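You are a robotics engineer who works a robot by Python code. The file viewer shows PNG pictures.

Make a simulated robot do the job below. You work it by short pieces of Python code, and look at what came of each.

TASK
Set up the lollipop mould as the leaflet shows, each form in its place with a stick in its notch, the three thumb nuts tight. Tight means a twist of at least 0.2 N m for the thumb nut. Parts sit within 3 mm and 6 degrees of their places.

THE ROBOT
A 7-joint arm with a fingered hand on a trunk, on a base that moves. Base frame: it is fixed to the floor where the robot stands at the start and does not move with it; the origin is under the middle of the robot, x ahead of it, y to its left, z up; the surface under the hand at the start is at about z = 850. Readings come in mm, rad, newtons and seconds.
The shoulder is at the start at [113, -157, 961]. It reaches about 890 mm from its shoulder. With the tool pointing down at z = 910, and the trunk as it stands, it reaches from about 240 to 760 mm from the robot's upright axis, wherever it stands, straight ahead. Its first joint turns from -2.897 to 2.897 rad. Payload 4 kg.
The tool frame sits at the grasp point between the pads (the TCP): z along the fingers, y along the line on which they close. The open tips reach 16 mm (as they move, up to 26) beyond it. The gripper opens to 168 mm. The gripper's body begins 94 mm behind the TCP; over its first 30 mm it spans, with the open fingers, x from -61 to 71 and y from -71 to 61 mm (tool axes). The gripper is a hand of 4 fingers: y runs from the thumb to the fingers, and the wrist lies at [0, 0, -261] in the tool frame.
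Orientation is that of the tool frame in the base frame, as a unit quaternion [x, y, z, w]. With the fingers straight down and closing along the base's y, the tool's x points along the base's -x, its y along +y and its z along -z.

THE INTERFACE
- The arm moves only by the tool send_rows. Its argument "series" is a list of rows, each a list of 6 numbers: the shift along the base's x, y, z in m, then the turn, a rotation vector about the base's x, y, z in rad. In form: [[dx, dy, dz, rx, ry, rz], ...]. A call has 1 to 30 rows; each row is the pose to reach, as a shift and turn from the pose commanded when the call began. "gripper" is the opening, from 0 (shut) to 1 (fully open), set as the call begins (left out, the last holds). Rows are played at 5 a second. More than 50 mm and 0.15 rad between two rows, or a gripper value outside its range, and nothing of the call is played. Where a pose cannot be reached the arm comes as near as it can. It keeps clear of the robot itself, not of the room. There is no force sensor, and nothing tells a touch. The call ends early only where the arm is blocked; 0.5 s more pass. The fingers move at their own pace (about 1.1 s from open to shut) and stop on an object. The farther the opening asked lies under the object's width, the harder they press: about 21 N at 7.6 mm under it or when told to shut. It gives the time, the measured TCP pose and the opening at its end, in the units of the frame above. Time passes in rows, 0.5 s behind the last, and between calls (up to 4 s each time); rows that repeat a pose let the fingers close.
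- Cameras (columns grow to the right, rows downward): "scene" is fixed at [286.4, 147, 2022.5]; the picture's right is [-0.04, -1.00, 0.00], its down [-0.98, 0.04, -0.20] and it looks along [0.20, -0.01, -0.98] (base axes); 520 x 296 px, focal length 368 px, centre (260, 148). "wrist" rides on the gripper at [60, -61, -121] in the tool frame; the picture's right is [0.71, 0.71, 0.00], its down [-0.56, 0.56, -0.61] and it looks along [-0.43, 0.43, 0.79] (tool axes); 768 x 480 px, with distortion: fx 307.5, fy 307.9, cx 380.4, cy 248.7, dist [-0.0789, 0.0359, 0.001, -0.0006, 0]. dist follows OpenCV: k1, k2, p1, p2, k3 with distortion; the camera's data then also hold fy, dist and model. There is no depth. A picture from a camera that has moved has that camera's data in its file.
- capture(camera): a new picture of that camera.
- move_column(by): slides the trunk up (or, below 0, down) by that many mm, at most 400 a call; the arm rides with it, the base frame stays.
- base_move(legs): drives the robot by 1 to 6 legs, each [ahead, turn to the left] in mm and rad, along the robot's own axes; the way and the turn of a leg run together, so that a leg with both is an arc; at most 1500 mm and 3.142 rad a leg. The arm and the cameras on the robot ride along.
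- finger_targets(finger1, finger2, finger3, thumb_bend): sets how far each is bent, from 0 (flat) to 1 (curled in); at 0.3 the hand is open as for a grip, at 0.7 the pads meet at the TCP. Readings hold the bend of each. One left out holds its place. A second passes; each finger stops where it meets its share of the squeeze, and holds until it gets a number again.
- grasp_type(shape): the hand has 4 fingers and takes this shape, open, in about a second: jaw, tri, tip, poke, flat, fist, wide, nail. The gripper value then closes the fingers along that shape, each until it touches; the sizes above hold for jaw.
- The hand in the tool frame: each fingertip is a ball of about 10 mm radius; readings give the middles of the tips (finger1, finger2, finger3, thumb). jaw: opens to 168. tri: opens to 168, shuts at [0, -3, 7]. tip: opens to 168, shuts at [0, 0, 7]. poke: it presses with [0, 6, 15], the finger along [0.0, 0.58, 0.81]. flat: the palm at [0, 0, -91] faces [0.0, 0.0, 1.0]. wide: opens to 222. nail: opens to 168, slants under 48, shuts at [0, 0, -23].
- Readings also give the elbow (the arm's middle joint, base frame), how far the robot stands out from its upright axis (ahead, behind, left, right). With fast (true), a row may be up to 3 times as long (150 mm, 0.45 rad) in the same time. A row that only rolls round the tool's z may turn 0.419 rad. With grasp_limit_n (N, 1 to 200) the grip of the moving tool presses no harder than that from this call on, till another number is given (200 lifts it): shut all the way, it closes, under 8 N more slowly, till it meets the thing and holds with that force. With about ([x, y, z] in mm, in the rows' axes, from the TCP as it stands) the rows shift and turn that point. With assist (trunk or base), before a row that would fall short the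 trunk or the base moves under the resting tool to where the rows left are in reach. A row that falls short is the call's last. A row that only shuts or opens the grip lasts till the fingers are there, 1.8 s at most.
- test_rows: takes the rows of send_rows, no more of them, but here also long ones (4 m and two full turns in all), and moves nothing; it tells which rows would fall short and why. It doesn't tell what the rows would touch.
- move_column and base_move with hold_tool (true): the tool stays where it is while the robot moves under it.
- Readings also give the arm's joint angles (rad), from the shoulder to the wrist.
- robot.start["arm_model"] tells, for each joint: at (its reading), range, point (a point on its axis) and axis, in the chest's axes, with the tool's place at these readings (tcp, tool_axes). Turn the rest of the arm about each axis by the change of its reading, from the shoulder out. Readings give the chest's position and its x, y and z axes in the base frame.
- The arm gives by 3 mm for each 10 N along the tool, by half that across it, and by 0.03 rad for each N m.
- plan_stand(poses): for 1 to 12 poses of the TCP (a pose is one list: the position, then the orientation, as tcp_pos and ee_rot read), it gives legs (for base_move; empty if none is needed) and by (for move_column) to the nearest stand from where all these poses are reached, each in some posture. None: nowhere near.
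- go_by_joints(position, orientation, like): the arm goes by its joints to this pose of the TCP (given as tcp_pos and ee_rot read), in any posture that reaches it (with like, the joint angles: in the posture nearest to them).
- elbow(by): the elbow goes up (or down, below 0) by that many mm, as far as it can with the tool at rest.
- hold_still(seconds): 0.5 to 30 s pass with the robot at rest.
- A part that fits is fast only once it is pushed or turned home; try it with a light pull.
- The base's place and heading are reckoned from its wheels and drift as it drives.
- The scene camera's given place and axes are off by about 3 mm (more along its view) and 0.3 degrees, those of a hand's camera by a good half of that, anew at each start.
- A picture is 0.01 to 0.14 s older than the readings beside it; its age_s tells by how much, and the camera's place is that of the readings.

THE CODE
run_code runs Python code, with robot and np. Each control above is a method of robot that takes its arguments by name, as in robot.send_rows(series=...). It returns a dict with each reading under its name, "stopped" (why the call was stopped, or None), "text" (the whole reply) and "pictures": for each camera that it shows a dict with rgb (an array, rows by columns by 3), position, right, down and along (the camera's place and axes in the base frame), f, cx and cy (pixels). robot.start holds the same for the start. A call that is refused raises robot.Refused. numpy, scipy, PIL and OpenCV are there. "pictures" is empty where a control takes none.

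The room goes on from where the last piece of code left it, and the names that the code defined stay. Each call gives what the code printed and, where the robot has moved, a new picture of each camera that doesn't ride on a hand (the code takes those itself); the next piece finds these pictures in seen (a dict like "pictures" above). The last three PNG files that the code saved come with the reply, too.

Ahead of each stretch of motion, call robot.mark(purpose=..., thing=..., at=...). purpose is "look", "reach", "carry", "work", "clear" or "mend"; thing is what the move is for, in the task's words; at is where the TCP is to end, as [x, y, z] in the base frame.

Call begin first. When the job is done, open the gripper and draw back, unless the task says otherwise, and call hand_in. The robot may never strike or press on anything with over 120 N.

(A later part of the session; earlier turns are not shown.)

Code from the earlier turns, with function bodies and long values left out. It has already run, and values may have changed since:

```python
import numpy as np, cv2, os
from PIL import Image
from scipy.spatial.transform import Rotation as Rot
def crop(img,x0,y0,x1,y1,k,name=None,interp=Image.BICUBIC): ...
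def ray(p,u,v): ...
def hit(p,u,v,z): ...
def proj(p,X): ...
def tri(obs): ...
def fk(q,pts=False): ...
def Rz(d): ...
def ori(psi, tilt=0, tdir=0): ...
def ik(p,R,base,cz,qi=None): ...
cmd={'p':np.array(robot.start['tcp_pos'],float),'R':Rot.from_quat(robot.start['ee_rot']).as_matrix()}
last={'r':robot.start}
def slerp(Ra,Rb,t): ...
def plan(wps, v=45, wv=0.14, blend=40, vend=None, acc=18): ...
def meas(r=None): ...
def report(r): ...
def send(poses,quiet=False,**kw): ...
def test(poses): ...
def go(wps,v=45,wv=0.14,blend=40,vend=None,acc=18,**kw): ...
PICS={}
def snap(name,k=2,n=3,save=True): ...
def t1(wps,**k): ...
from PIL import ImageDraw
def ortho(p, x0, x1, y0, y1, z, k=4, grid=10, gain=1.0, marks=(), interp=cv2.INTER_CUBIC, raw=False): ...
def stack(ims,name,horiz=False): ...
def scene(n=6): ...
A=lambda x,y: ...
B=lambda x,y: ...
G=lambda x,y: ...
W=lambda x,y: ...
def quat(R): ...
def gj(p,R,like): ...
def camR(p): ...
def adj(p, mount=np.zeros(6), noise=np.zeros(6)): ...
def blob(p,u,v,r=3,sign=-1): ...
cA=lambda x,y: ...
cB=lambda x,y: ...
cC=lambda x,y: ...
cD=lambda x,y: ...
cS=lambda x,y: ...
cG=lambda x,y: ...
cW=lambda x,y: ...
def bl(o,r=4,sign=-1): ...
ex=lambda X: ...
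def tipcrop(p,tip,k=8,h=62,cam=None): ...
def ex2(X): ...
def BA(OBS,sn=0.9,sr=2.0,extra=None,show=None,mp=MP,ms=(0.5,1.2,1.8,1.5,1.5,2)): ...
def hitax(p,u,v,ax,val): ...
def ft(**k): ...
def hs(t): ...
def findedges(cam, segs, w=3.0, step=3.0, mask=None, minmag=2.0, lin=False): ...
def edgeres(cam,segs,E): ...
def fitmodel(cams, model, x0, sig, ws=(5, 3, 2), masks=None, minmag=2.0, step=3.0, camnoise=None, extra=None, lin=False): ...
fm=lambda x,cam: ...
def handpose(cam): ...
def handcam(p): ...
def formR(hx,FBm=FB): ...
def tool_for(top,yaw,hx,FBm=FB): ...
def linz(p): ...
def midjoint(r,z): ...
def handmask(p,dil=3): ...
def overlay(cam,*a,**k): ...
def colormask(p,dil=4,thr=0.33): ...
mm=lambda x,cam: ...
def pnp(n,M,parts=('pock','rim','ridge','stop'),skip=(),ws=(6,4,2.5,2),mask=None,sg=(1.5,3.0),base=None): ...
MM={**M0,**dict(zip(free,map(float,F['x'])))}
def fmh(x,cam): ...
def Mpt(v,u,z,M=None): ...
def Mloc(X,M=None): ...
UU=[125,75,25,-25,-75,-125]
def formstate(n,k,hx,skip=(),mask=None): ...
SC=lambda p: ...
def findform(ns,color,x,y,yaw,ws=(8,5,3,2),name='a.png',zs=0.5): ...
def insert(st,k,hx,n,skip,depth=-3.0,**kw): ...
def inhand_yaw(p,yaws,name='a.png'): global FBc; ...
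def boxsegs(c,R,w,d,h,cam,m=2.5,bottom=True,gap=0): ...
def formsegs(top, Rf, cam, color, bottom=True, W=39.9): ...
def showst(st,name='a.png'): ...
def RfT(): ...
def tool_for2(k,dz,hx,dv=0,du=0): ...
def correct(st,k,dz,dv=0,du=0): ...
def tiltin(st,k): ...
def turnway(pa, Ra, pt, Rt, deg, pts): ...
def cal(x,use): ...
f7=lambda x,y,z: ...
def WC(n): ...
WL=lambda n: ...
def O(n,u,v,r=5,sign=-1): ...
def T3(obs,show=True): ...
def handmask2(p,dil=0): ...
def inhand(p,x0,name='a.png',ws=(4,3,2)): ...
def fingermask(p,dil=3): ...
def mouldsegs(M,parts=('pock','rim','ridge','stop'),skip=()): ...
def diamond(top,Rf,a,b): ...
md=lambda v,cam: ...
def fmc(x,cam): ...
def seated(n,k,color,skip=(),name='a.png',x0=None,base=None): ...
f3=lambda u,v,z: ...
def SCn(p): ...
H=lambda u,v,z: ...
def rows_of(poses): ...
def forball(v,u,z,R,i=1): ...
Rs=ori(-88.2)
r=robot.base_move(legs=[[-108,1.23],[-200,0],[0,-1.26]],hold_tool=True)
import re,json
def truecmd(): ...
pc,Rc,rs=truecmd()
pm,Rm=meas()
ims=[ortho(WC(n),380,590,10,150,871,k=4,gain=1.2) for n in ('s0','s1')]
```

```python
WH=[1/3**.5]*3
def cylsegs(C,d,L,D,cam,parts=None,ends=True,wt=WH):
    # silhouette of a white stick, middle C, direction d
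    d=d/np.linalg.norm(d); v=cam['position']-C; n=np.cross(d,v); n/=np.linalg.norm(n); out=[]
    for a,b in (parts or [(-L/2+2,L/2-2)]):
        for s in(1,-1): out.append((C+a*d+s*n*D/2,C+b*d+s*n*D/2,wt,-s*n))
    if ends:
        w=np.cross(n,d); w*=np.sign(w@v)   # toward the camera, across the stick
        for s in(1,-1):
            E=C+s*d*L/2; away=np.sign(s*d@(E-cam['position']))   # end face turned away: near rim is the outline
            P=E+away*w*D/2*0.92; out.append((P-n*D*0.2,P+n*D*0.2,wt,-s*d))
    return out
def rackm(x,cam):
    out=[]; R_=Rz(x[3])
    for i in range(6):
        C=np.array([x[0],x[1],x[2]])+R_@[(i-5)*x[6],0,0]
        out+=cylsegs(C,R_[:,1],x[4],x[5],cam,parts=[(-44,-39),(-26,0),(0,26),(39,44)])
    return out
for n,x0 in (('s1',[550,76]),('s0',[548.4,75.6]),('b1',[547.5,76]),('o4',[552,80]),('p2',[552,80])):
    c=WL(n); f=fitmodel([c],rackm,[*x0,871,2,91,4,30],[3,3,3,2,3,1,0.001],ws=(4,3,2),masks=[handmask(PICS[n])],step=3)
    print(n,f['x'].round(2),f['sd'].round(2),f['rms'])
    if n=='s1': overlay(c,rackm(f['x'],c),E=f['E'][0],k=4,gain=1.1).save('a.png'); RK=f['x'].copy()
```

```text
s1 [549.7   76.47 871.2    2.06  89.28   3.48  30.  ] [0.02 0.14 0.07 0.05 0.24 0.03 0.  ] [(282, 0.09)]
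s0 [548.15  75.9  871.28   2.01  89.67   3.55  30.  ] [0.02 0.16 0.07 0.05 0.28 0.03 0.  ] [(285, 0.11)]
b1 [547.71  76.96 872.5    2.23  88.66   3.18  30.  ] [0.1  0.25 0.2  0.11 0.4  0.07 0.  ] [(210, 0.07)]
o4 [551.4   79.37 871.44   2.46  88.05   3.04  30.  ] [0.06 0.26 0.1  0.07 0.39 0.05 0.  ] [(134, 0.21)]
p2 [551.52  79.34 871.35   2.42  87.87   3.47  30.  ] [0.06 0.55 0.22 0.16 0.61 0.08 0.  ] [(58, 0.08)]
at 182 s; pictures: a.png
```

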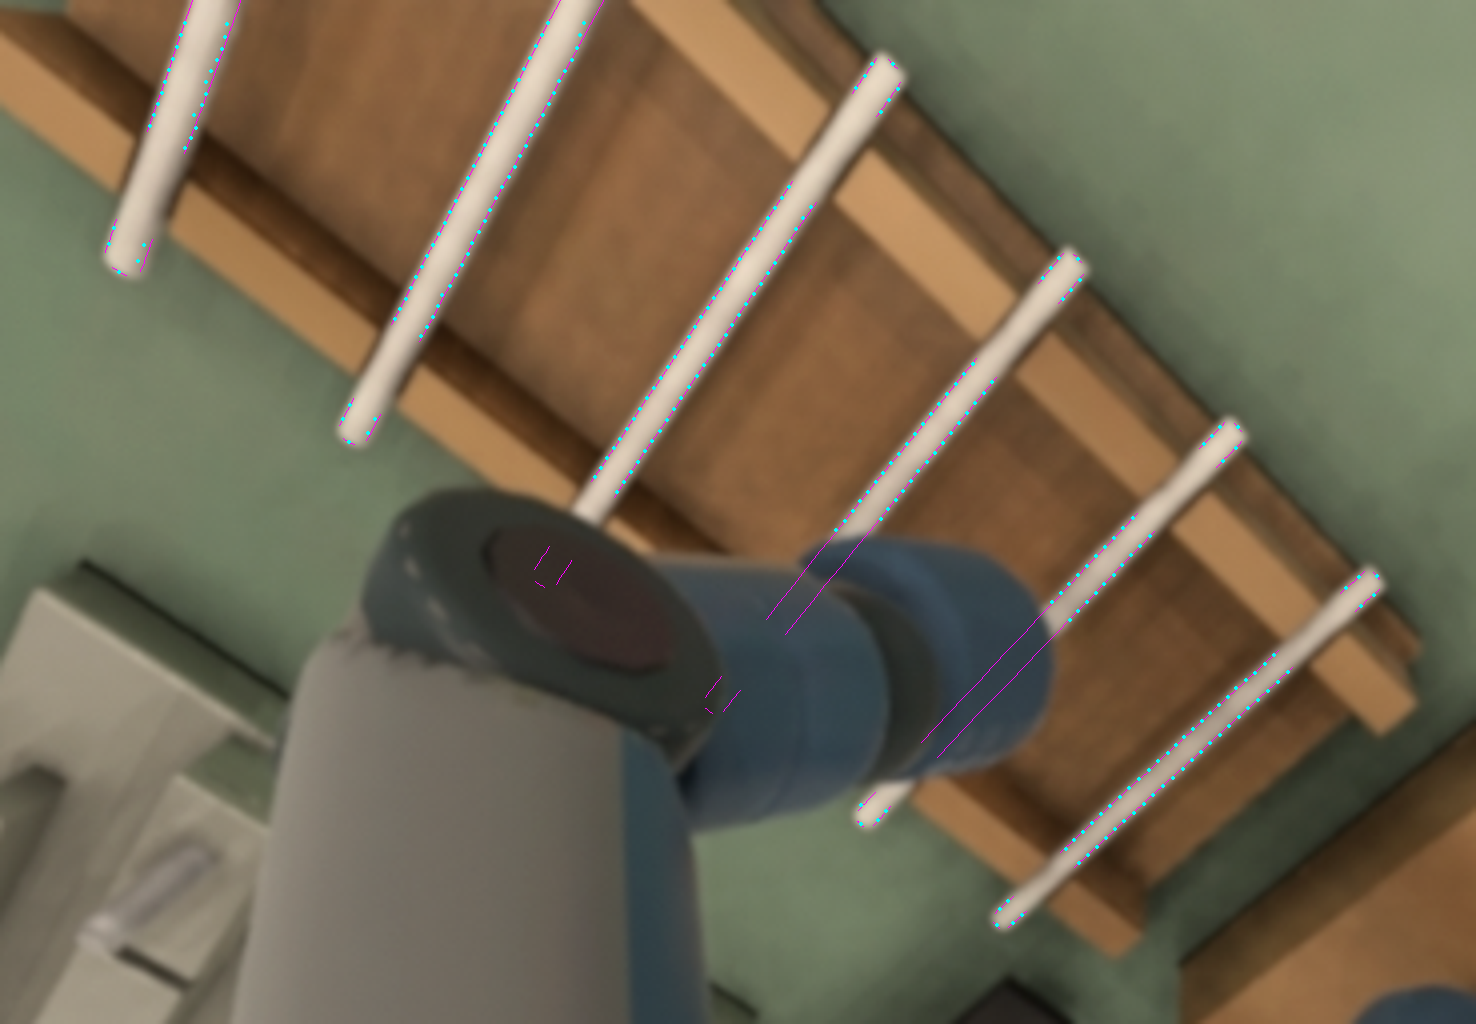

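```python
def rect(cam,O,ea,eb,a0,a1,b0,b1,k=12,gain=1.2,grid=2):
    # picture of the plane O+a*ea+b*eb; a to the right, b up
    W=int((a1-a0)*k); H=int((b1-b0)*k); A_,B_=np.meshgrid(a0+(np.arange(W)+.5)/k,b1-(np.arange(H)+.5)/k)
    uv=proj(cam,O+A_.reshape(-1,1)*ea+B_.reshape(-1,1)*eb).reshape(H,W,2).astype(np.float32)
    im=cv2.remap(cam.get('srgb',cam['rgb']).astype(np.float32),uv[...,0],uv[...,1],cv2.INTER_CUBIC)
    im=Image.fromarray(np.clip(im*gain,0,255).astype(np.uint8)); d=ImageDraw.Draw(im)
    for b in np.arange(np.ceil(b0/grid)*grid,b1,grid):
        r=(b1-b)*k; d.text((2,r-5),'%g'%b,fill=(0,255,255))
        for a in np.arange(np.ceil(a0/grid)*grid,a1,grid):
            c=(a-a0)*k; d.point([(c,r),(c+1,r),(c,r+1)],fill=(255,0,255))
    for a in np.arange(np.ceil(a0/grid/2)*grid*2,a1,grid*2): d.text(((a-a0)*k-6,2),'%g'%a,fill=(0,255,255))
    return im
ev=Rz(MM['yaw'])[:,0]; eu=Rz(MM['yaw'])[:,1]; ez=np.array([0,0,1.])
ims=[]
for n in ('r9','r13'):
    c=pnp(n,MM,skip=(1,2,3,4,5))['cams'][0]
    ims.append(rect(c,Mpt(8.6,75,0),eu,ez,-14,14,862,886,k=14,gain=1.1))
c=pnp('b8',MM,skip=(1,2,3,4,5))['cams'][0]
ims2=[rect(c,Mpt(47,u,0),-eu,ez,-14,14,862,886,k=14,gain=1.4) for u in (-25,25,75)]
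stack(ims,'a.png',horiz=True); stack(ims2,'b.png',horiz=True)
Image.fromarray(PICS['b8']['rgb']).resize((1536,960),Image.BICUBIC).save('c.png')
```

```text
at 182 s; pictures: a.png, b.png, c.png
```

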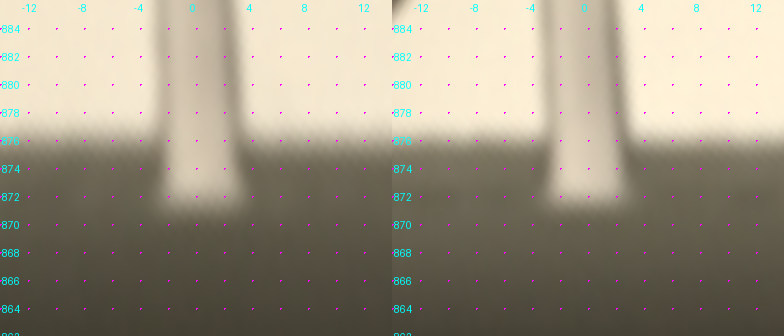

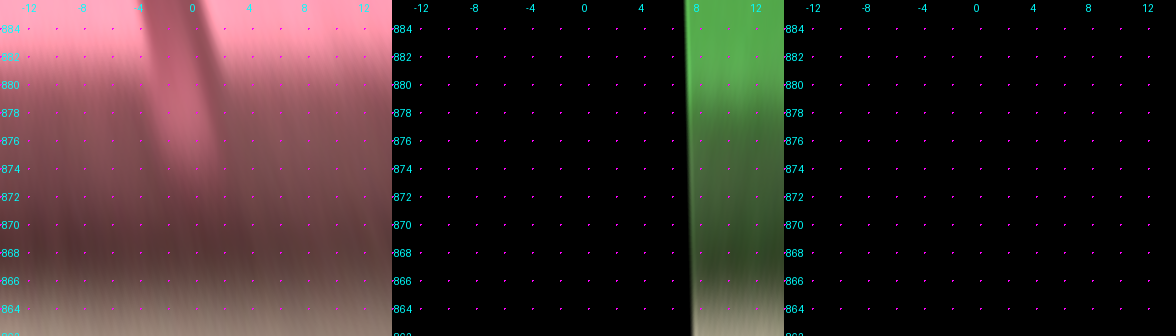

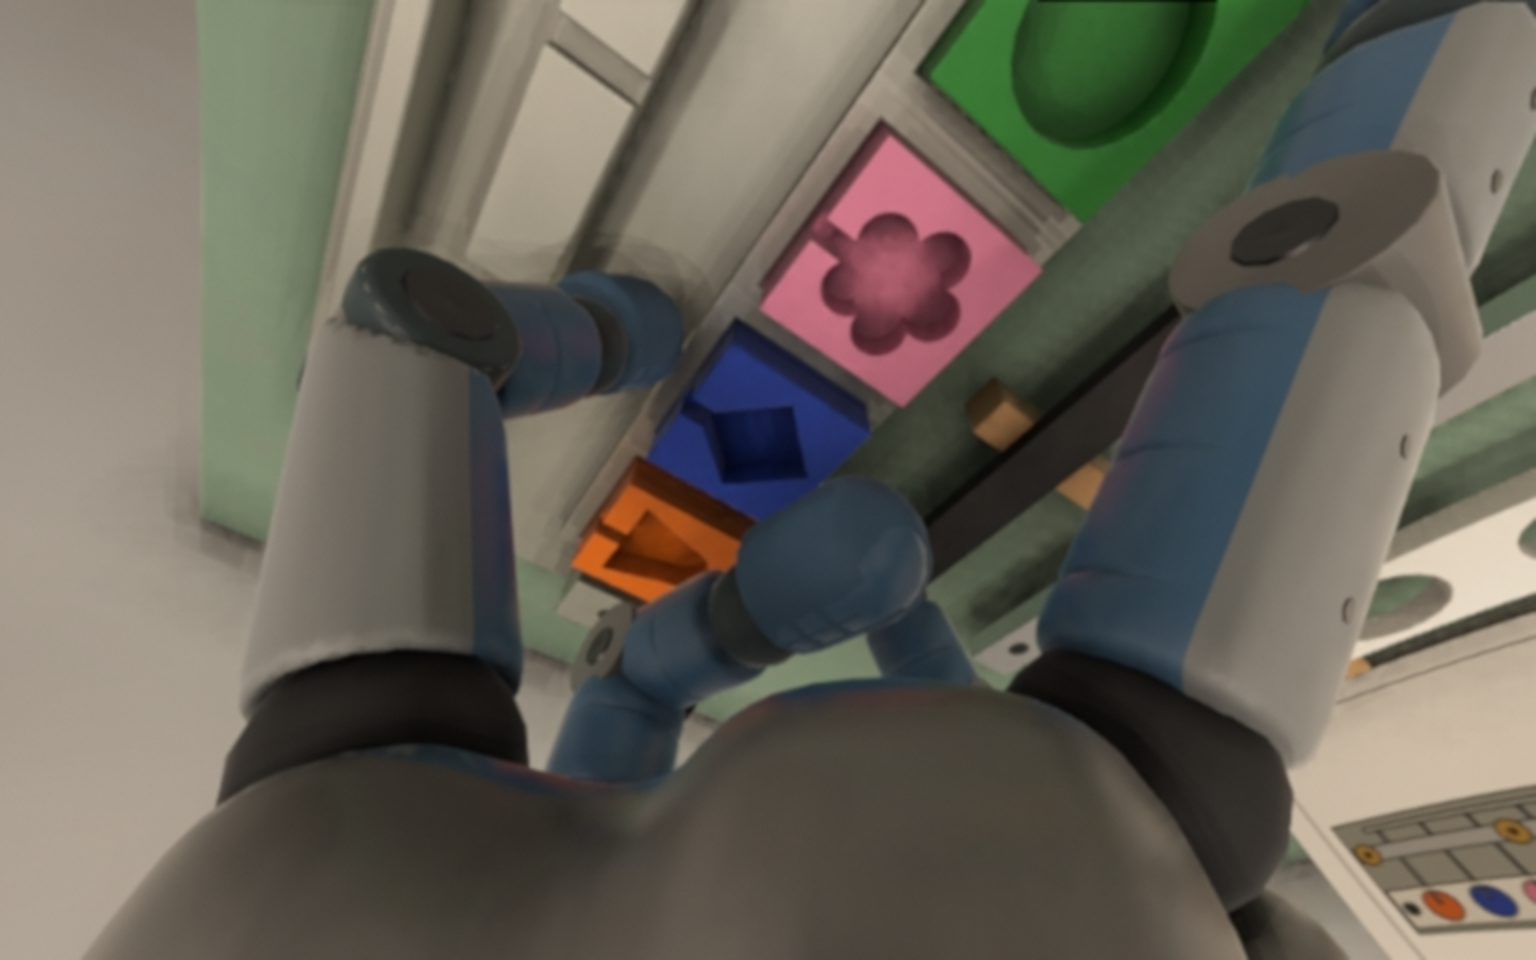

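```python
MM_prev=dict(MM)
MM['x']+=1.2; MM['y']+=0.4
c=WC('s1')
crop(PICS['s1']['rgb'],50,130,170,260,8,'b.png')
B=hit(c,96,141.5,850); print(B,Mloc(B))
L=Mloc(B)
a=rect(c,Mpt(0,L[1],0),ev,ez,-60,20,846,910,k=10,gain=1.3,grid=4); a.save('a.png')
```

```text
[402.33169508 -40.79815763 850.        ] [-41.71456629 174.3249693  850.        ]
at 182 s; pictures: b.png, a.png
```

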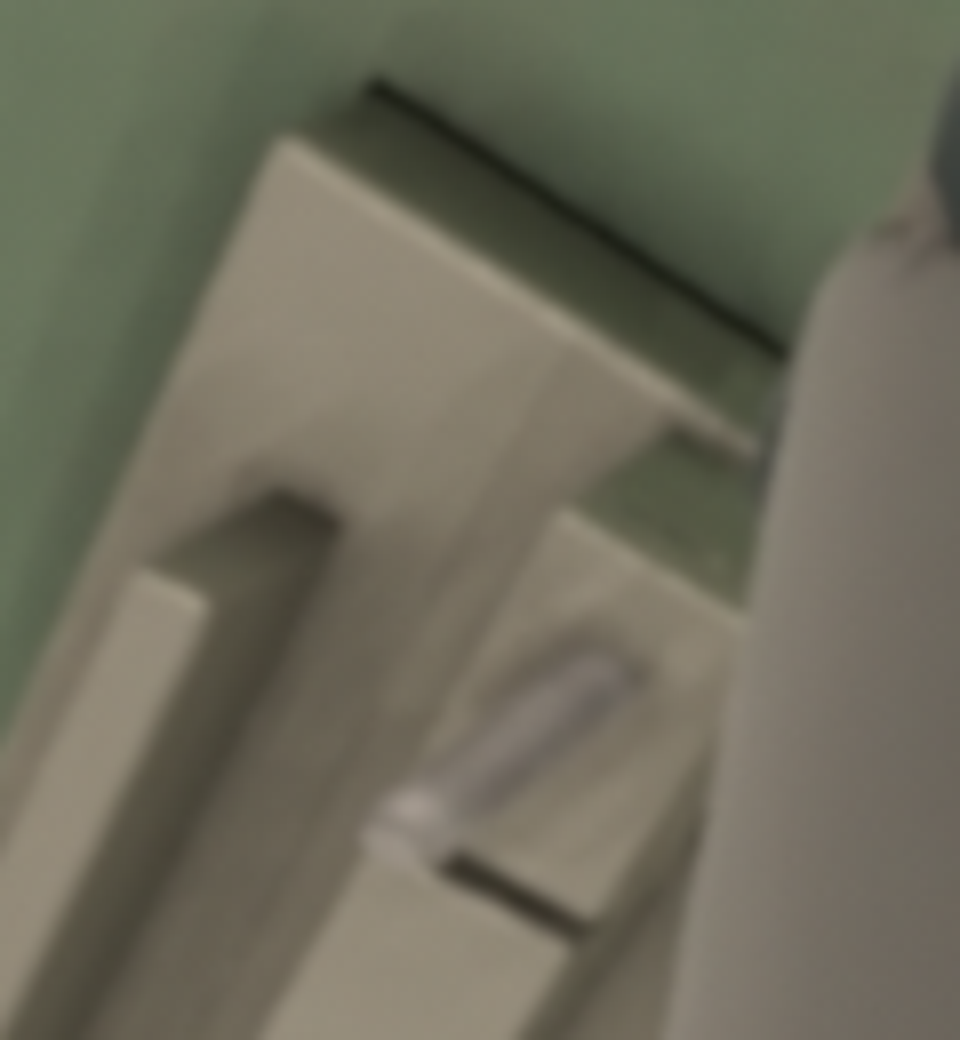

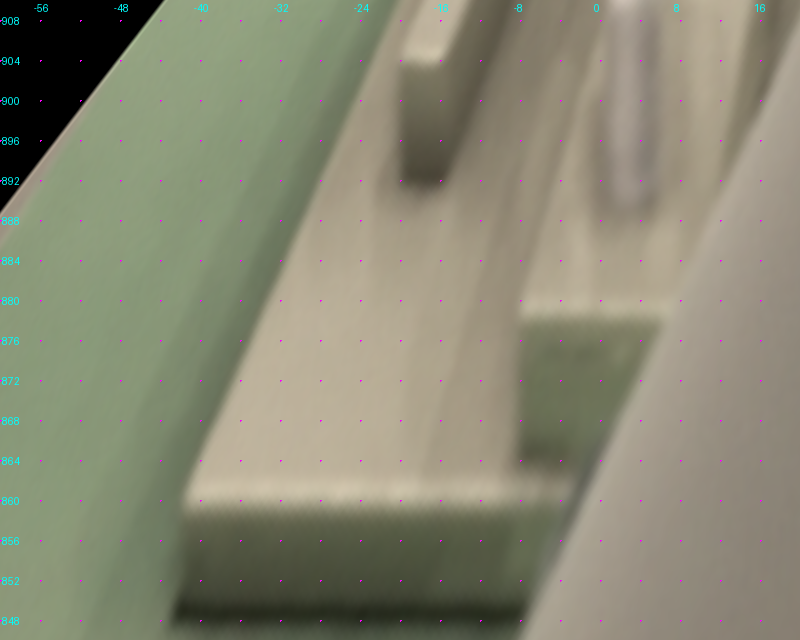

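```python
GOFF=8.5
def stickC(i): return RK[:3]+Rz(RK[3])@[(i-5)*30,0,0]
def graspS(i,tilt=8):
    R_=ori(-90+RK[3],tilt,180+RK[3]); g=stickC(i)+GOFF*Rz(RK[3])[:,1]
    return g-R_@[0,0,7.8],R_
pg,Rg=graspS(5); print(pg,Rg[:,2])
robot.mark(purpose='reach',thing='stick',at=[float(x) for x in pg])
r=go([(pg+[0,0,22],Rg),(pg,Rg)],v=16,wv=0.08,blend=10,vend=3,gripper=0.06)
print(r['fingertips'])
p=snap('s2')
```

```text
[550.47934601  85.00113579 878.92620396] [-0.13908331 -0.0049985  -0.99026807]
t 184.1 stop None tcp [550.4  85.3 878.7] err [-0.1  0.3 -0.2] [ 1.3 -2.3  2.3] gap 12.3 q [ 0.15 -0.44  0.49  1.85 -0.06  0.93  0.32] chest [-3.6, -13.5, 1095.0]
[[122.8, 0.3, -11.1], [-0.1, 9.5, 4.1], [-122.5, -0.1, -11.4], [0.3, -12.9, 4.8]]
at 184 s; pictures: scene, s2.png
```

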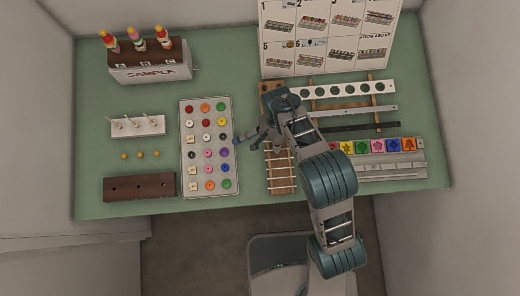

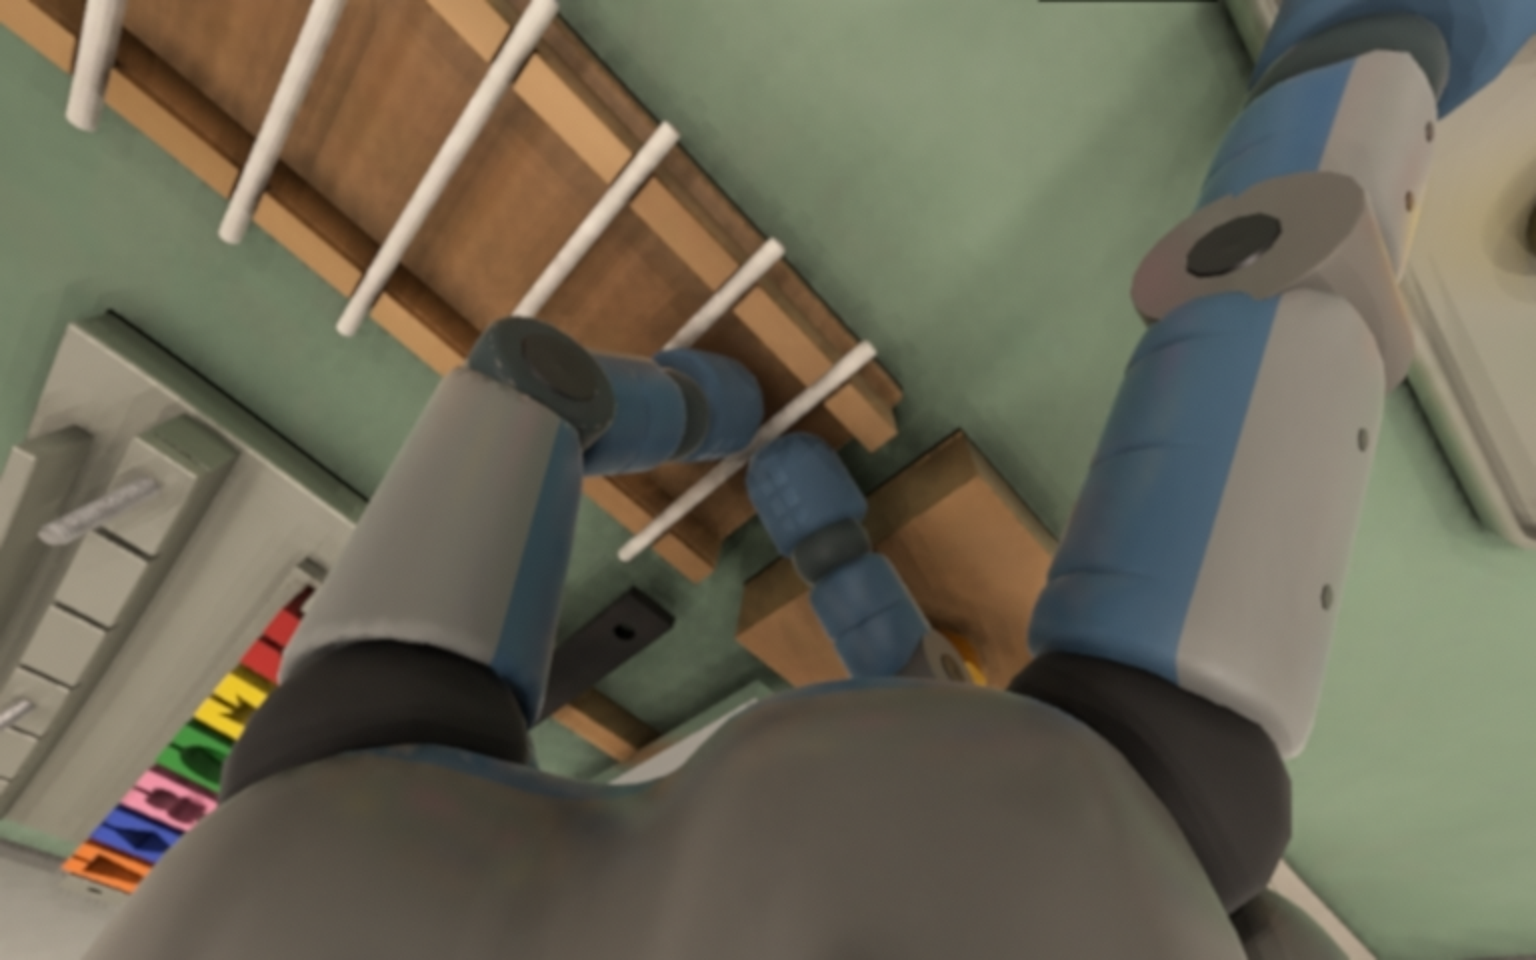

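```python
print(last['r']['text'][:400])
c=WL('s2'); f=fitmodel([c],rackm,RK,[3,3,3,2,0.01,0.3,0.001],ws=(4,3,2),masks=[handmask(PICS['s2'])],step=3); print(f['x'].round(2),f['rms'])
tp,tR=handpose(c); g=f['x'][:3]+GOFF*Rz(f['x'][3])[:,1]; print('stick in tool',tR.T@(g-tp))
T=np.array(PICS['s2']['tips']); hc=handcam(PICS['s2'])
def circ(C,r,cam):
    n=C-cam['position']; n=n/np.linalg.norm(n); e1=np.cross(n,[0.1,0,1]); e1/=np.linalg.norm(e1); e2=np.cross(n,e1); a=np.linspace(0,2*np.pi,25)
    P=C+r*(np.outer(np.cos(a),e1)+np.outer(np.sin(a),e2)); return [(P[i],P[i+1]) for i in range(24)]
overlay(hc,circ(T[1],10,hc)+circ(T[3],10,hc),box=(290,150,460,310),k=7,gain=1.4,pts=[T[1],T[3]]).save('a.png')
```

```text
time: 184.1
tcp_pos: [550.4, 85.3, 878.7]
ee_rot: [0.692, 0.719, -0.049, -0.048]
finger_gap: 12.3
shape: tip
bend: [0.05, 0.7, 0.06, 0.67]
fingertips: [[122.8, 0.3, -11.1], [-0.1, 9.5, 4.1], [-122.5, -0.1, -11.4], [0.3, -12.9, 4.8]]
joint angles: [0.152, -0.44, 0.489, 1.854, -0.063, 0.932, 0.318]
elbow: [367.3, 10.6, 1311.9]
joints allow a turn about the tool's z of: [2.967, -3.491]
trunk travel l
[549.06  76.35 871.84   2.15  89.28   3.1   30.  ] [(296, 0.33)]
stick in tool [-0.20074716 -0.73796144  7.17847234]
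at 184 s; pictures: a.png
```

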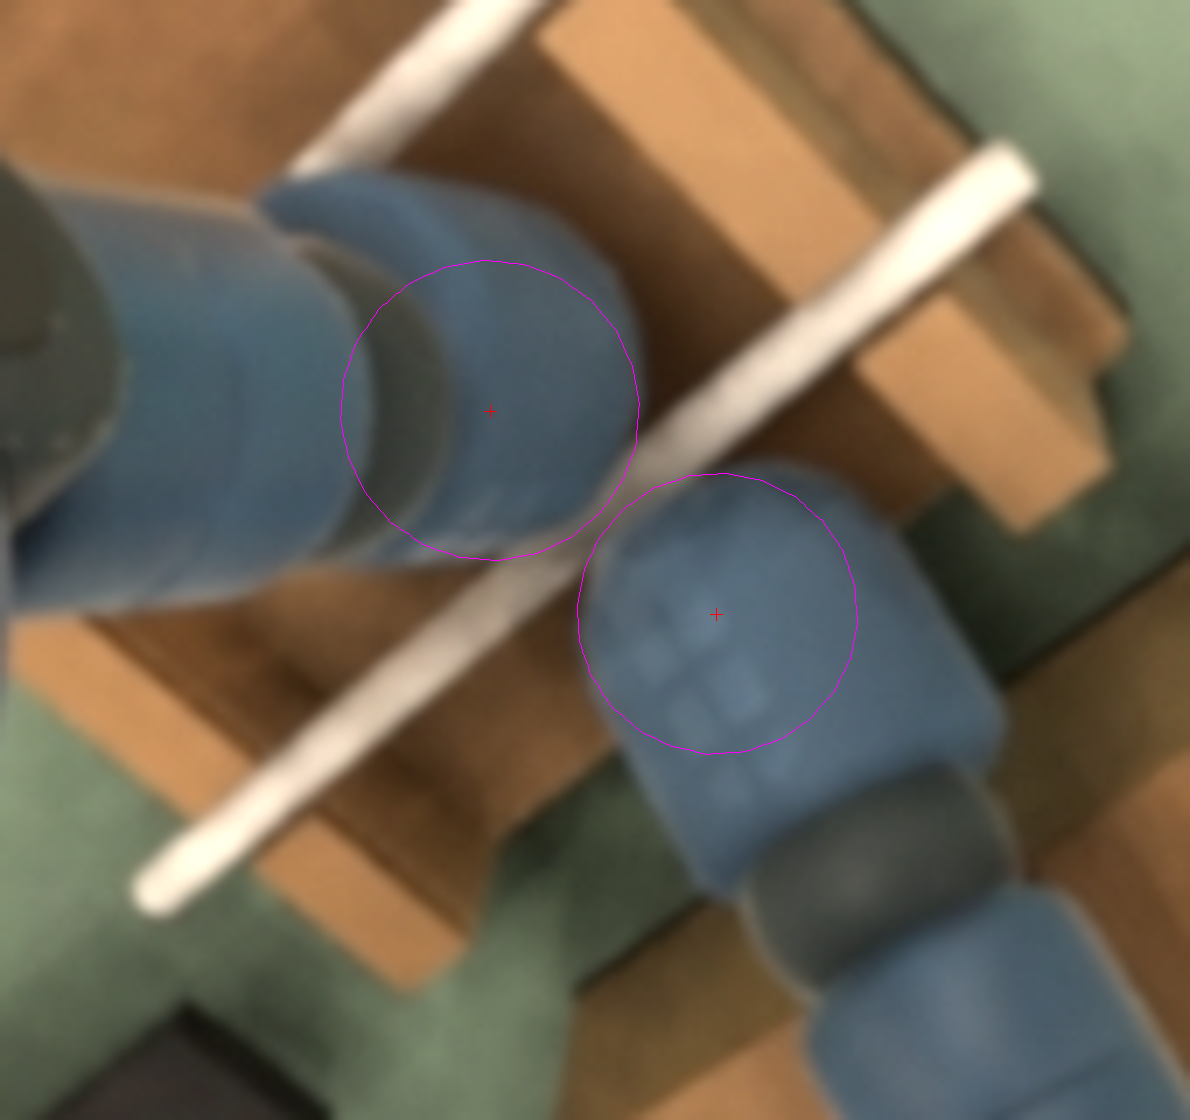

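```python
r=robot.capture(camera='wrist'); print({k:v for k,v in r.items() if k not in('pictures','text')})
```

```text
{'stopped': None, 'taken': ''}
at 184 s; pictures: none, as the robot has not moved
```

```python
r=send([(cmd['p'].copy(),cmd['R'])],gripper=0.0,grasp_limit_n=6)
print(r['fingertips'],r['bend'])
p=snap('s3',save=False)
T=np.array(p['tips']); hc=handcam(p)
overlay(hc,circ(T[1],10,hc)+circ(T[3],10,hc),box=(290,150,460,310),k=7,gain=1.4,pts=[T[1],T[3]]).save('a.png')
```

```text
t 184.9 stop None tcp [550.5  85.2 878.9] err [ 0.   0.2 -0. ] [ 1.3 -2.3  2.3] gap 11.6 q [ 0.15 -0.44  0.49  1.85 -0.06  0.93  0.32] chest [-3.6, -13.6, 1095.0]
[[107.9, 0.4, 0.2], [0.7, 7.2, 3.9], [-107.0, -0.8, 0.6], [-0.1, -11.7, 3.8]] [0.18, 0.71, 0.2, 0.67]
at 185 s; pictures: scene, a.png
```

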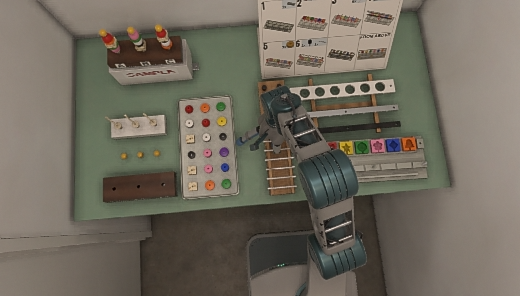

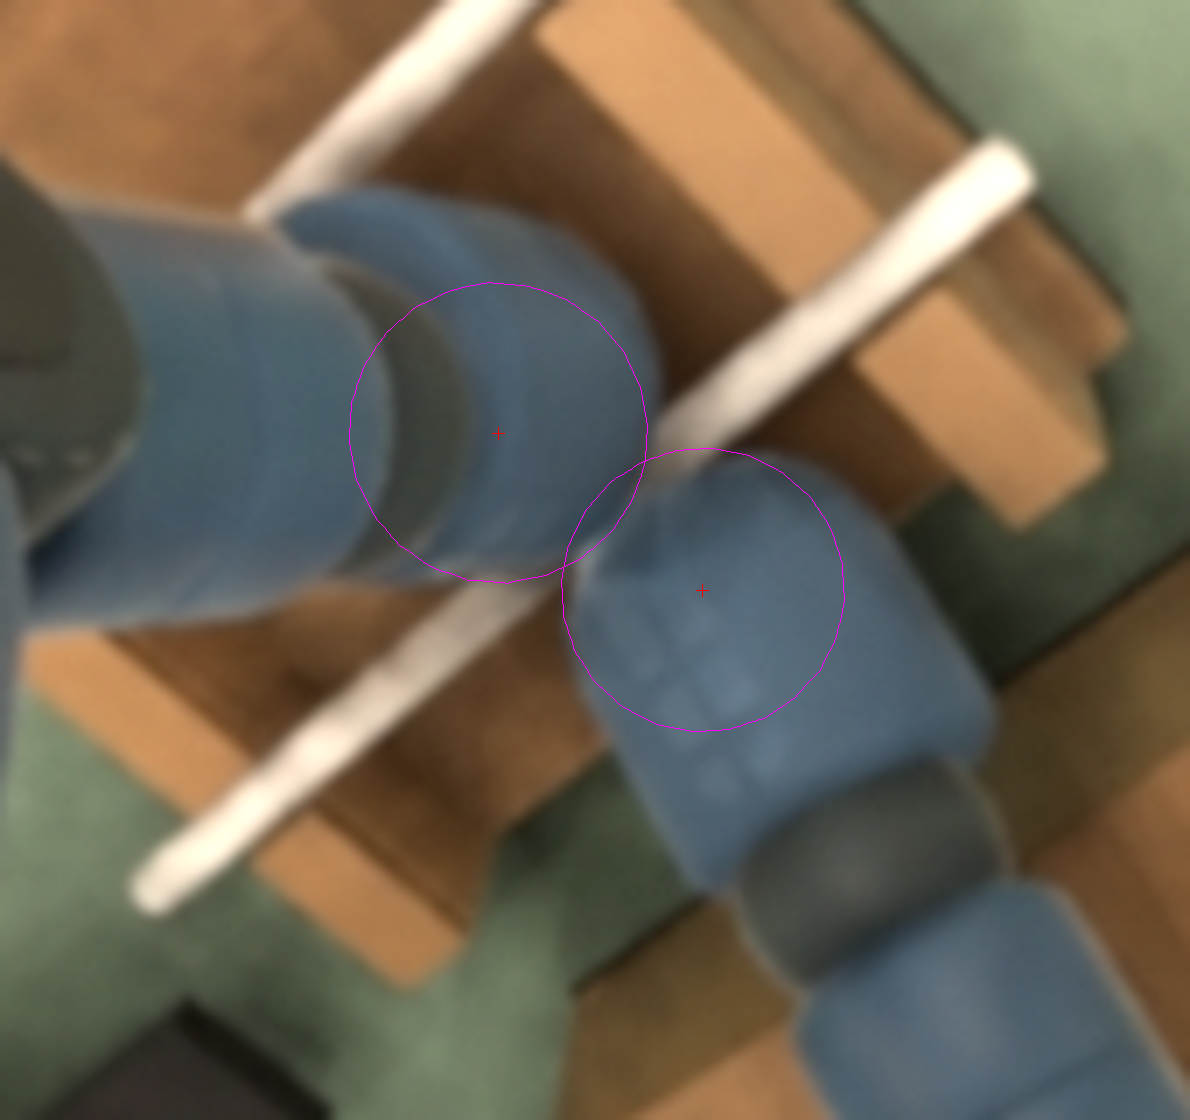

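```python
robot.mark(purpose='carry',thing='stick',at=[float(x) for x in Mpt(27.9,UU[5],881)])
p0=cmd['p'].copy()
r=send([(p0+[0,0,d],cmd['R']) for d in (4,11,19,27)])
print(r['fingertips'],r['bend'])
p=snap('s4')
T=np.array(p['tips']); hc=handcam(p)
overlay(hc,circ(T[1],10,hc)+circ(T[3],10,hc),box=(290,150,460,310),k=7,gain=1.4,pts=[T[1],T[3]]).save('a.png')
```

```text
t 186.1 stop None tcp [550.5  84.6 905.5] err [ 0.  -0.4 -0.4] [ 4.2 -5.1  2.1] gap 9.2 q [ 0.15 -0.44  0.43  1.84 -0.07  1.01  0.32] chest [-3.7, -13.6, 1095.0]
[[97.5, -0.1, 5.1], [0.7, 7.2, 3.9], [-97.1, -0.2, 5.4], [0.0, -10.4, 4.7]] [0.27, 0.71, 0.27, 0.68]
at 186 s; pictures: scene, s4.png, a.png
```

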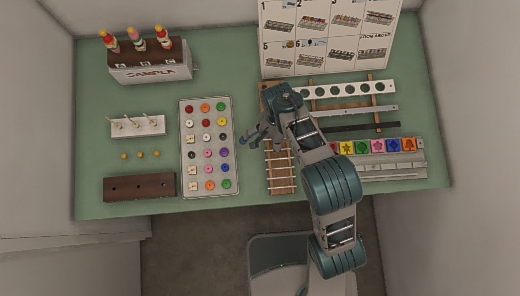

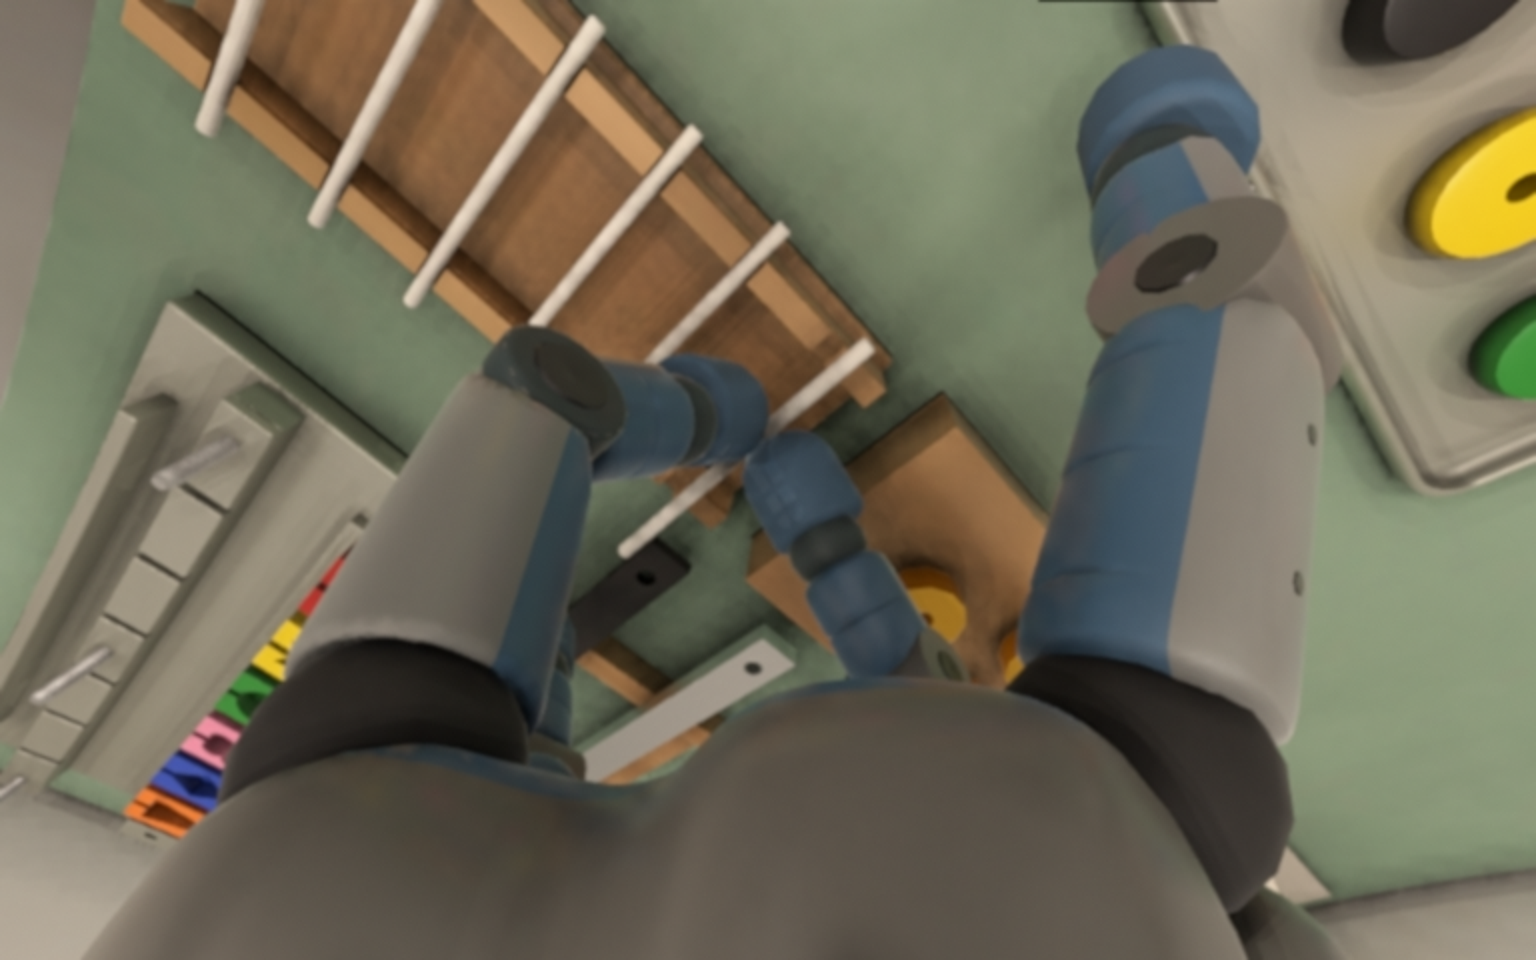

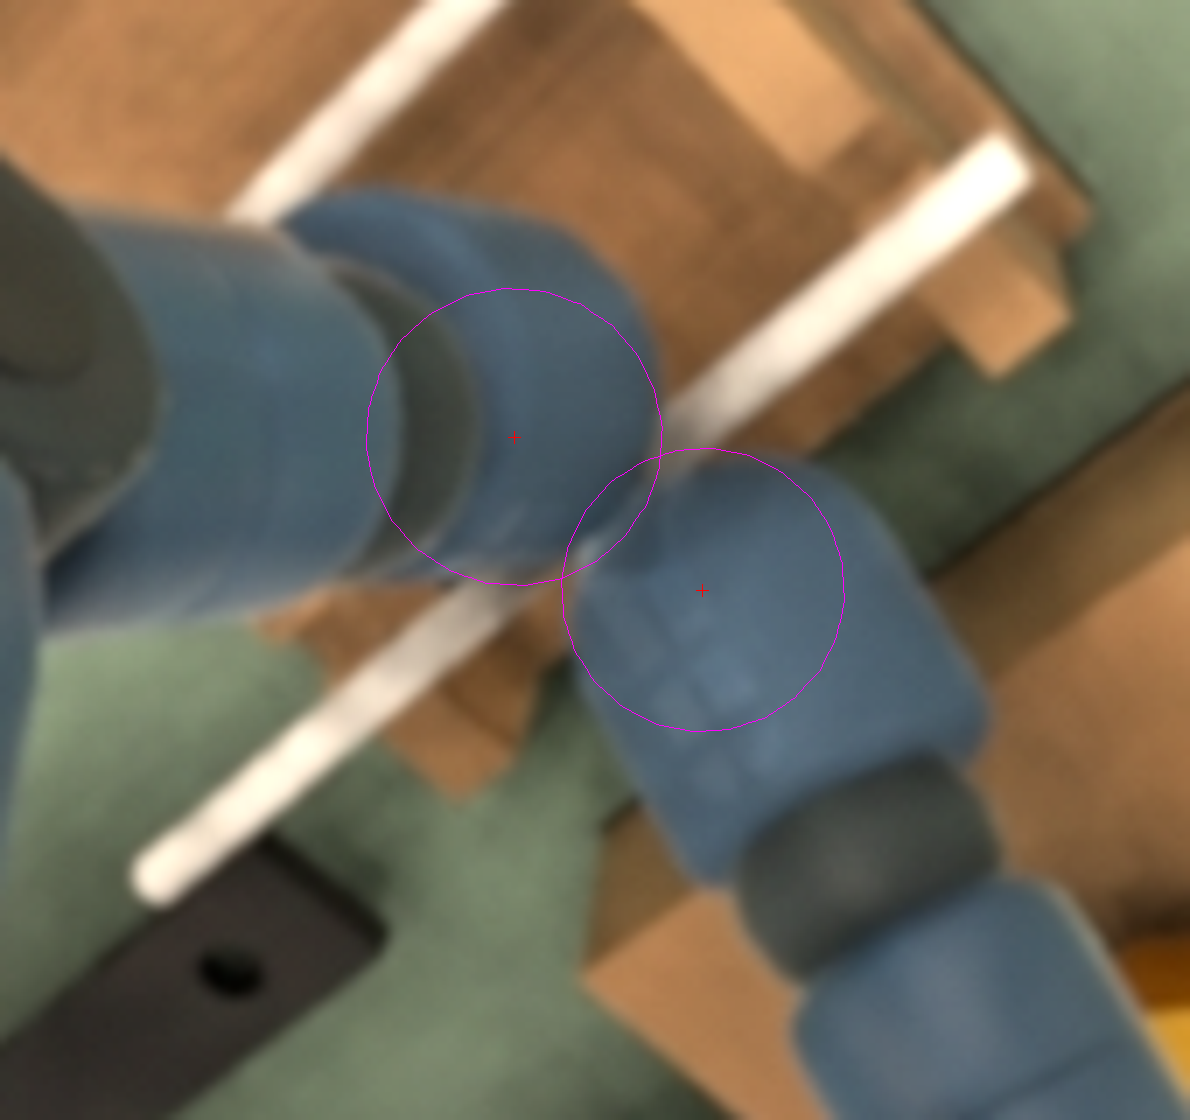

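```python
r=robot.hold_still(seconds=0.5); last['r']=r; print(r['time'],r['finger_gap'],r['bend'],r['fingertips'])
p=snap('s5',save=False)
def stickm(x,cam):
    d=np.array([1,np.tan(np.radians(x[3])),np.tan(np.radians(x[4]))]); d/=np.linalg.norm(d)
    return cylsegs(np.array(x[:3]),d,89.5,3.5,cam,parts=[(-43,-6),(20,43)])
def inS(n,x0=(-8.5,-1.5,7.2,0,0),name='a.png'):
    p=PICS[n]; c=linz(handcam(p)); T=np.array(p['tips']); ym=(T[1,1]+T[3,1])/2
    f=fitmodel([c],stickm,x0,[3,3,2,5,5],ws=(4,3,2),masks=[fingermask(p,3)],step=2,extra=lambda x:[(x[1]-x[0]*np.tan(np.radians(x[3]))-ym)/0.6])
    print(n,'stick in hand',f['x'].round(2),f['sd'].round(2),f['rms'])
    if name: overlay(c,stickm(f['x'],c),E=f['E'][0],box=(290,150,460,310),k=6,gain=1.3).save(name)
    return f['x']
sx=inS('s5')
```

```text
186.6 9.1 [0.27, 0.71, 0.27, 0.68] [[97.5, -0.1, 5.1], [0.7, 7.2, 3.9], [-97.1, -0.2, 5.4], [0.0, -10.4, 4.7]]
s5 stick in hand [-8.14 -2.03  6.23 -0.87 -2.28] [0.32 0.38 0.85 0.37 0.83] [(106, 0.13)]
at 187 s; pictures: scene, a.png
```

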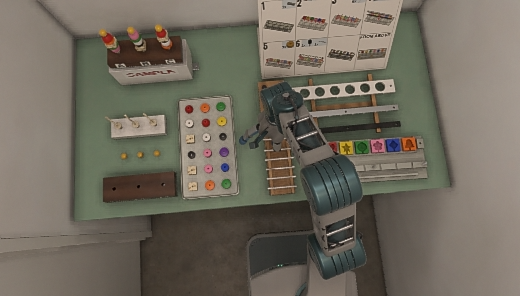

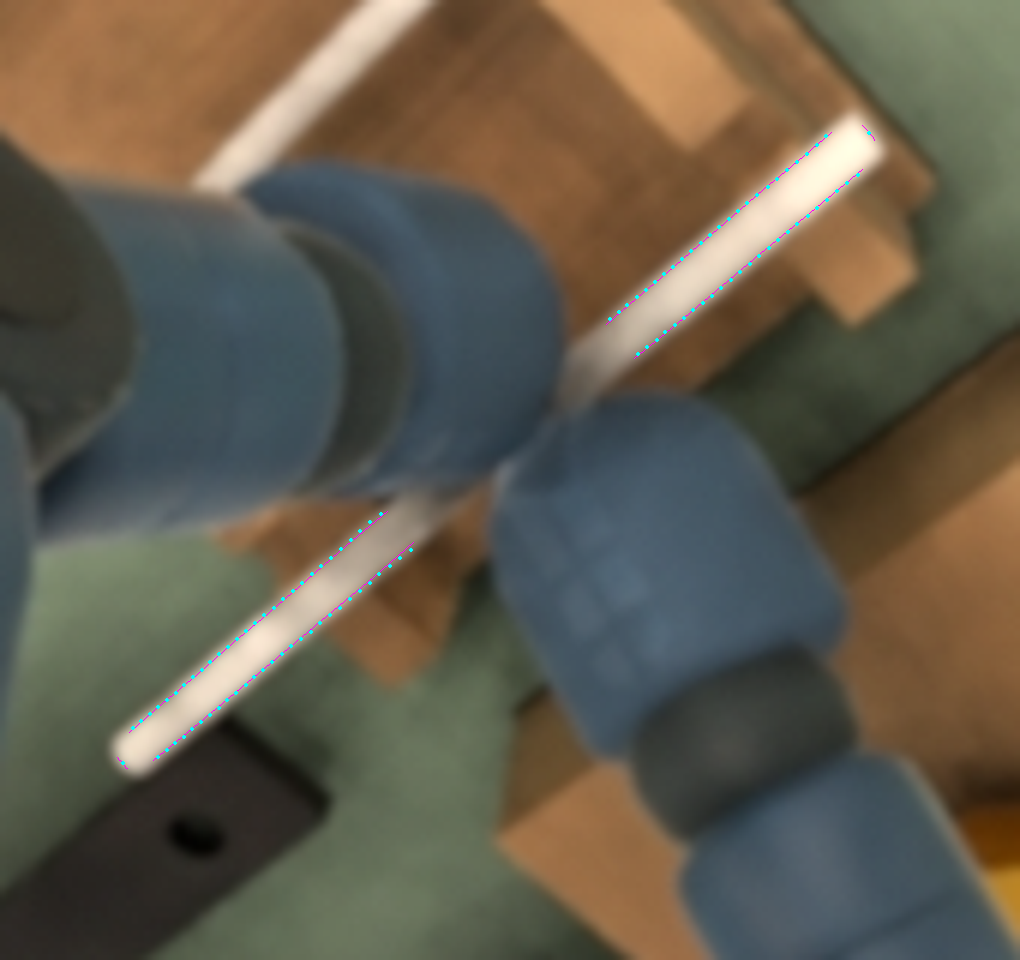

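```python
def stickm(x,cam,L=89.5):
    d=np.array([1,np.tan(np.radians(x[3])),np.tan(np.radians(x[4]))]); d/=np.linalg.norm(d)
    return cylsegs(np.array(x[:3]),d,L,3.5,cam,parts=[(-43,-6),(20,43)])
for n in ('s2','s3','s4','s5'):
    p=PICS[n]; c=linz(handcam(p))
    f=fitmodel([c],stickm,(-8.5,-1.5,7.4,0,0),[3,3,0.01,5,0.01],ws=(4,3,2),masks=[fingermask(p,3)],step=2); print(n,'pitch,z fixed',f['x'].round(2),f['rms'])
    f=fitmodel([c],stickm,(-8.5,-1.5,7.4,0,0),[3,3,3,5,5],ws=(4,3,2),masks=[fingermask(p,3)],step=2); print(n,'free',f['x'].round(2),f['sd'].round(2),f['rms'])
```

```text
s2 pitch,z fixed [-8.76 -0.71  7.4  -0.04  0.  ] [(106, 0.15)]
s2 free [-8.89 -0.47  7.93  0.24  0.61] [0.43 0.64 1.42 0.64 1.41] [(108, 0.16)]
s3 pitch,z fixed [-8.69 -1.    7.4  -0.06  0.  ] [(106, 0.16)]
s3 free [-8.84 -0.74  7.98  0.24  0.67] [0.43 0.64 1.42 0.64 1.41] [(108, 0.16)]
s4 pitch,z fixed [-8.58 -1.51  7.4   0.16 -0.  ] [(107, 0.16)]
s4 free [-7.64 -2.75  4.59 -1.44 -3.59] [0.43 0.56 1.27 0.48 1.08] [(104, 0.11)]
s5 pitch,z fixed [-8.6  -1.52  7.4   0.15 -0.  ] [(107, 0.17)]
s5 free [-7.69 -2.7   4.72 -1.41 -3.5 ] [0.43 0.56 1.27 0.49 1.09] [(104, 0.1)]
at 187 s; pictures: none, as the robot has not moved
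```

```python
sx=np.array([-8.6,-1.5,7.4,0.1,0])
PITCH=1.5
def toolS(k,z,sx,vc=19.5,pitch=None):
    R_=ori(-180+MM['yaw']+sx[3],PITCH if pitch is None else pitch,MM['yaw'])
    return Mpt(vc,UU[k],z)-R_@sx[:3],R_
pt,Rt=toolS(5,884,sx); pa,Ra=cmd['p'].copy(),cmd['R'].copy()
def carryS(pa,Ra,pt,Rt,zc=928):
    return [(np.r_[pa[:2]+0.08*(pt-pa)[:2],zc],slerp(Ra,Rt,0.08)),(np.r_[pa[:2]+0.85*(pt-pa)[:2],zc],slerp(Ra,Rt,0.97)),(pt+[0,0,14],Rt),(pt,Rt)]
poses=plan(carryS(pa,Ra,pt,Rt),v=42,wv=0.14,blend=25,vend=6)
print(len(poses),test(poses).split('\n')[0])
for p_,R_ in poses: print(p_.round(0),np.degrees(np.arctan2(R_[1,0],R_[0,0])).round(0),(p_+R_@[97,0,5]).round(0),(p_+R_@[-97,0,5]).round(0))
```

```text
18 every row is in reach
[549.  76. 912.] 90.0 [548. 173. 907.] [548. -21. 907.]
[545.  53. 925.] 85.0 [553. 150. 919.] [536. -44. 920.]
[539.  22. 928.] 78.0 [560. 117. 922.] [518. -73. 924.]
[534.  -9. 928.] 70.0 [567.  82. 922.] [ 500. -100.  925.]
[529. -40. 928.] 62.0 [573.  46. 921.] [ 483. -126.  925.]
[523. -71. 928.] 55.0 [579.   8. 921.] [ 467. -150.  925.]
[ 518. -102.  928.] 47.0 [584. -31. 921.] [ 451. -173.  925.]
[ 513. -133.  928.] 39.0 [587. -71. 922.] [ 437. -194.  924.]
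[ 507. -164.  928.] 32.0 [ 590. -113.  922.] [ 424. -214.  924.]
[ 502. -195.  928.] 24.0 [ 590. -155.  923.] [ 413. -234.  923.]
[ 496. -226.  928.] 16.0 [ 589. -199.  924.] [ 403. -253.  922.]
[ 491. -255.  928.] 9.0 [ 587. -240.  924.] [ 396. -270.  922.]
[ 487. -281.  925.] 4.0 [ 584. -274.  922.] [ 390. -288.  918.]
[ 482. -305.  918.] 2.0 [ 579. -301.  915.] [ 386. -309.  911.]
[ 479. -325.  911.] 2.0 [ 576. -322.  909.] [ 382. -328.  904.]
[ 477. -338.  905.] 1.0 [ 574. -337.  903.] [ 380. -340.  898.]
[ 476. -341.  896.] 1.0 [ 573. -339.  894.] [ 379. -342.  889.]
[ 476. -341.  892.] 1.0 [ 573. -339.  889.] [ 379. -342.  884.]
at 187 s; pictures: scene
```

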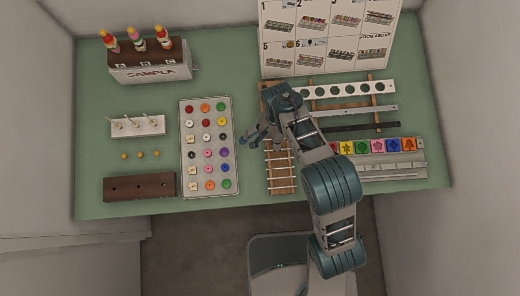

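```python
r=send(poses); print(r['fingertips'])
p=snap('s6')
q=pnp('s6',MM,skip=range(6)); print(q['rms'],q['cn'].round(2))
c=q['cams'][0]; overlay(c,mouldsegs(MM,skip=range(6)),E=q['E'][0],box=(0,0,768,400),k=2,gain=1.2).save('a.png')
```

```text
t 190.7 stop None tcp [ 476.2 -340.9  892.5] err [-0.1 -0.3  0.9] [-6.3  4.1  7.7] gap 6.7 q [ 0.67  0.02  0.38  1.96 -0.01  0.78  0.88] chest [-3.7, -13.7, 1094.8]
[[97.5, -0.1, 5.1], [0.7, 7.2, 3.9], [-97.1, -0.2, 5.4], [-0.1, -10.0, 5.5]]
[(289, 0.18)] [[ 0.85  0.99 -0.13 -0.9  -1.32  6.04]]
at 191 s; pictures: scene, s6.png, a.png
```

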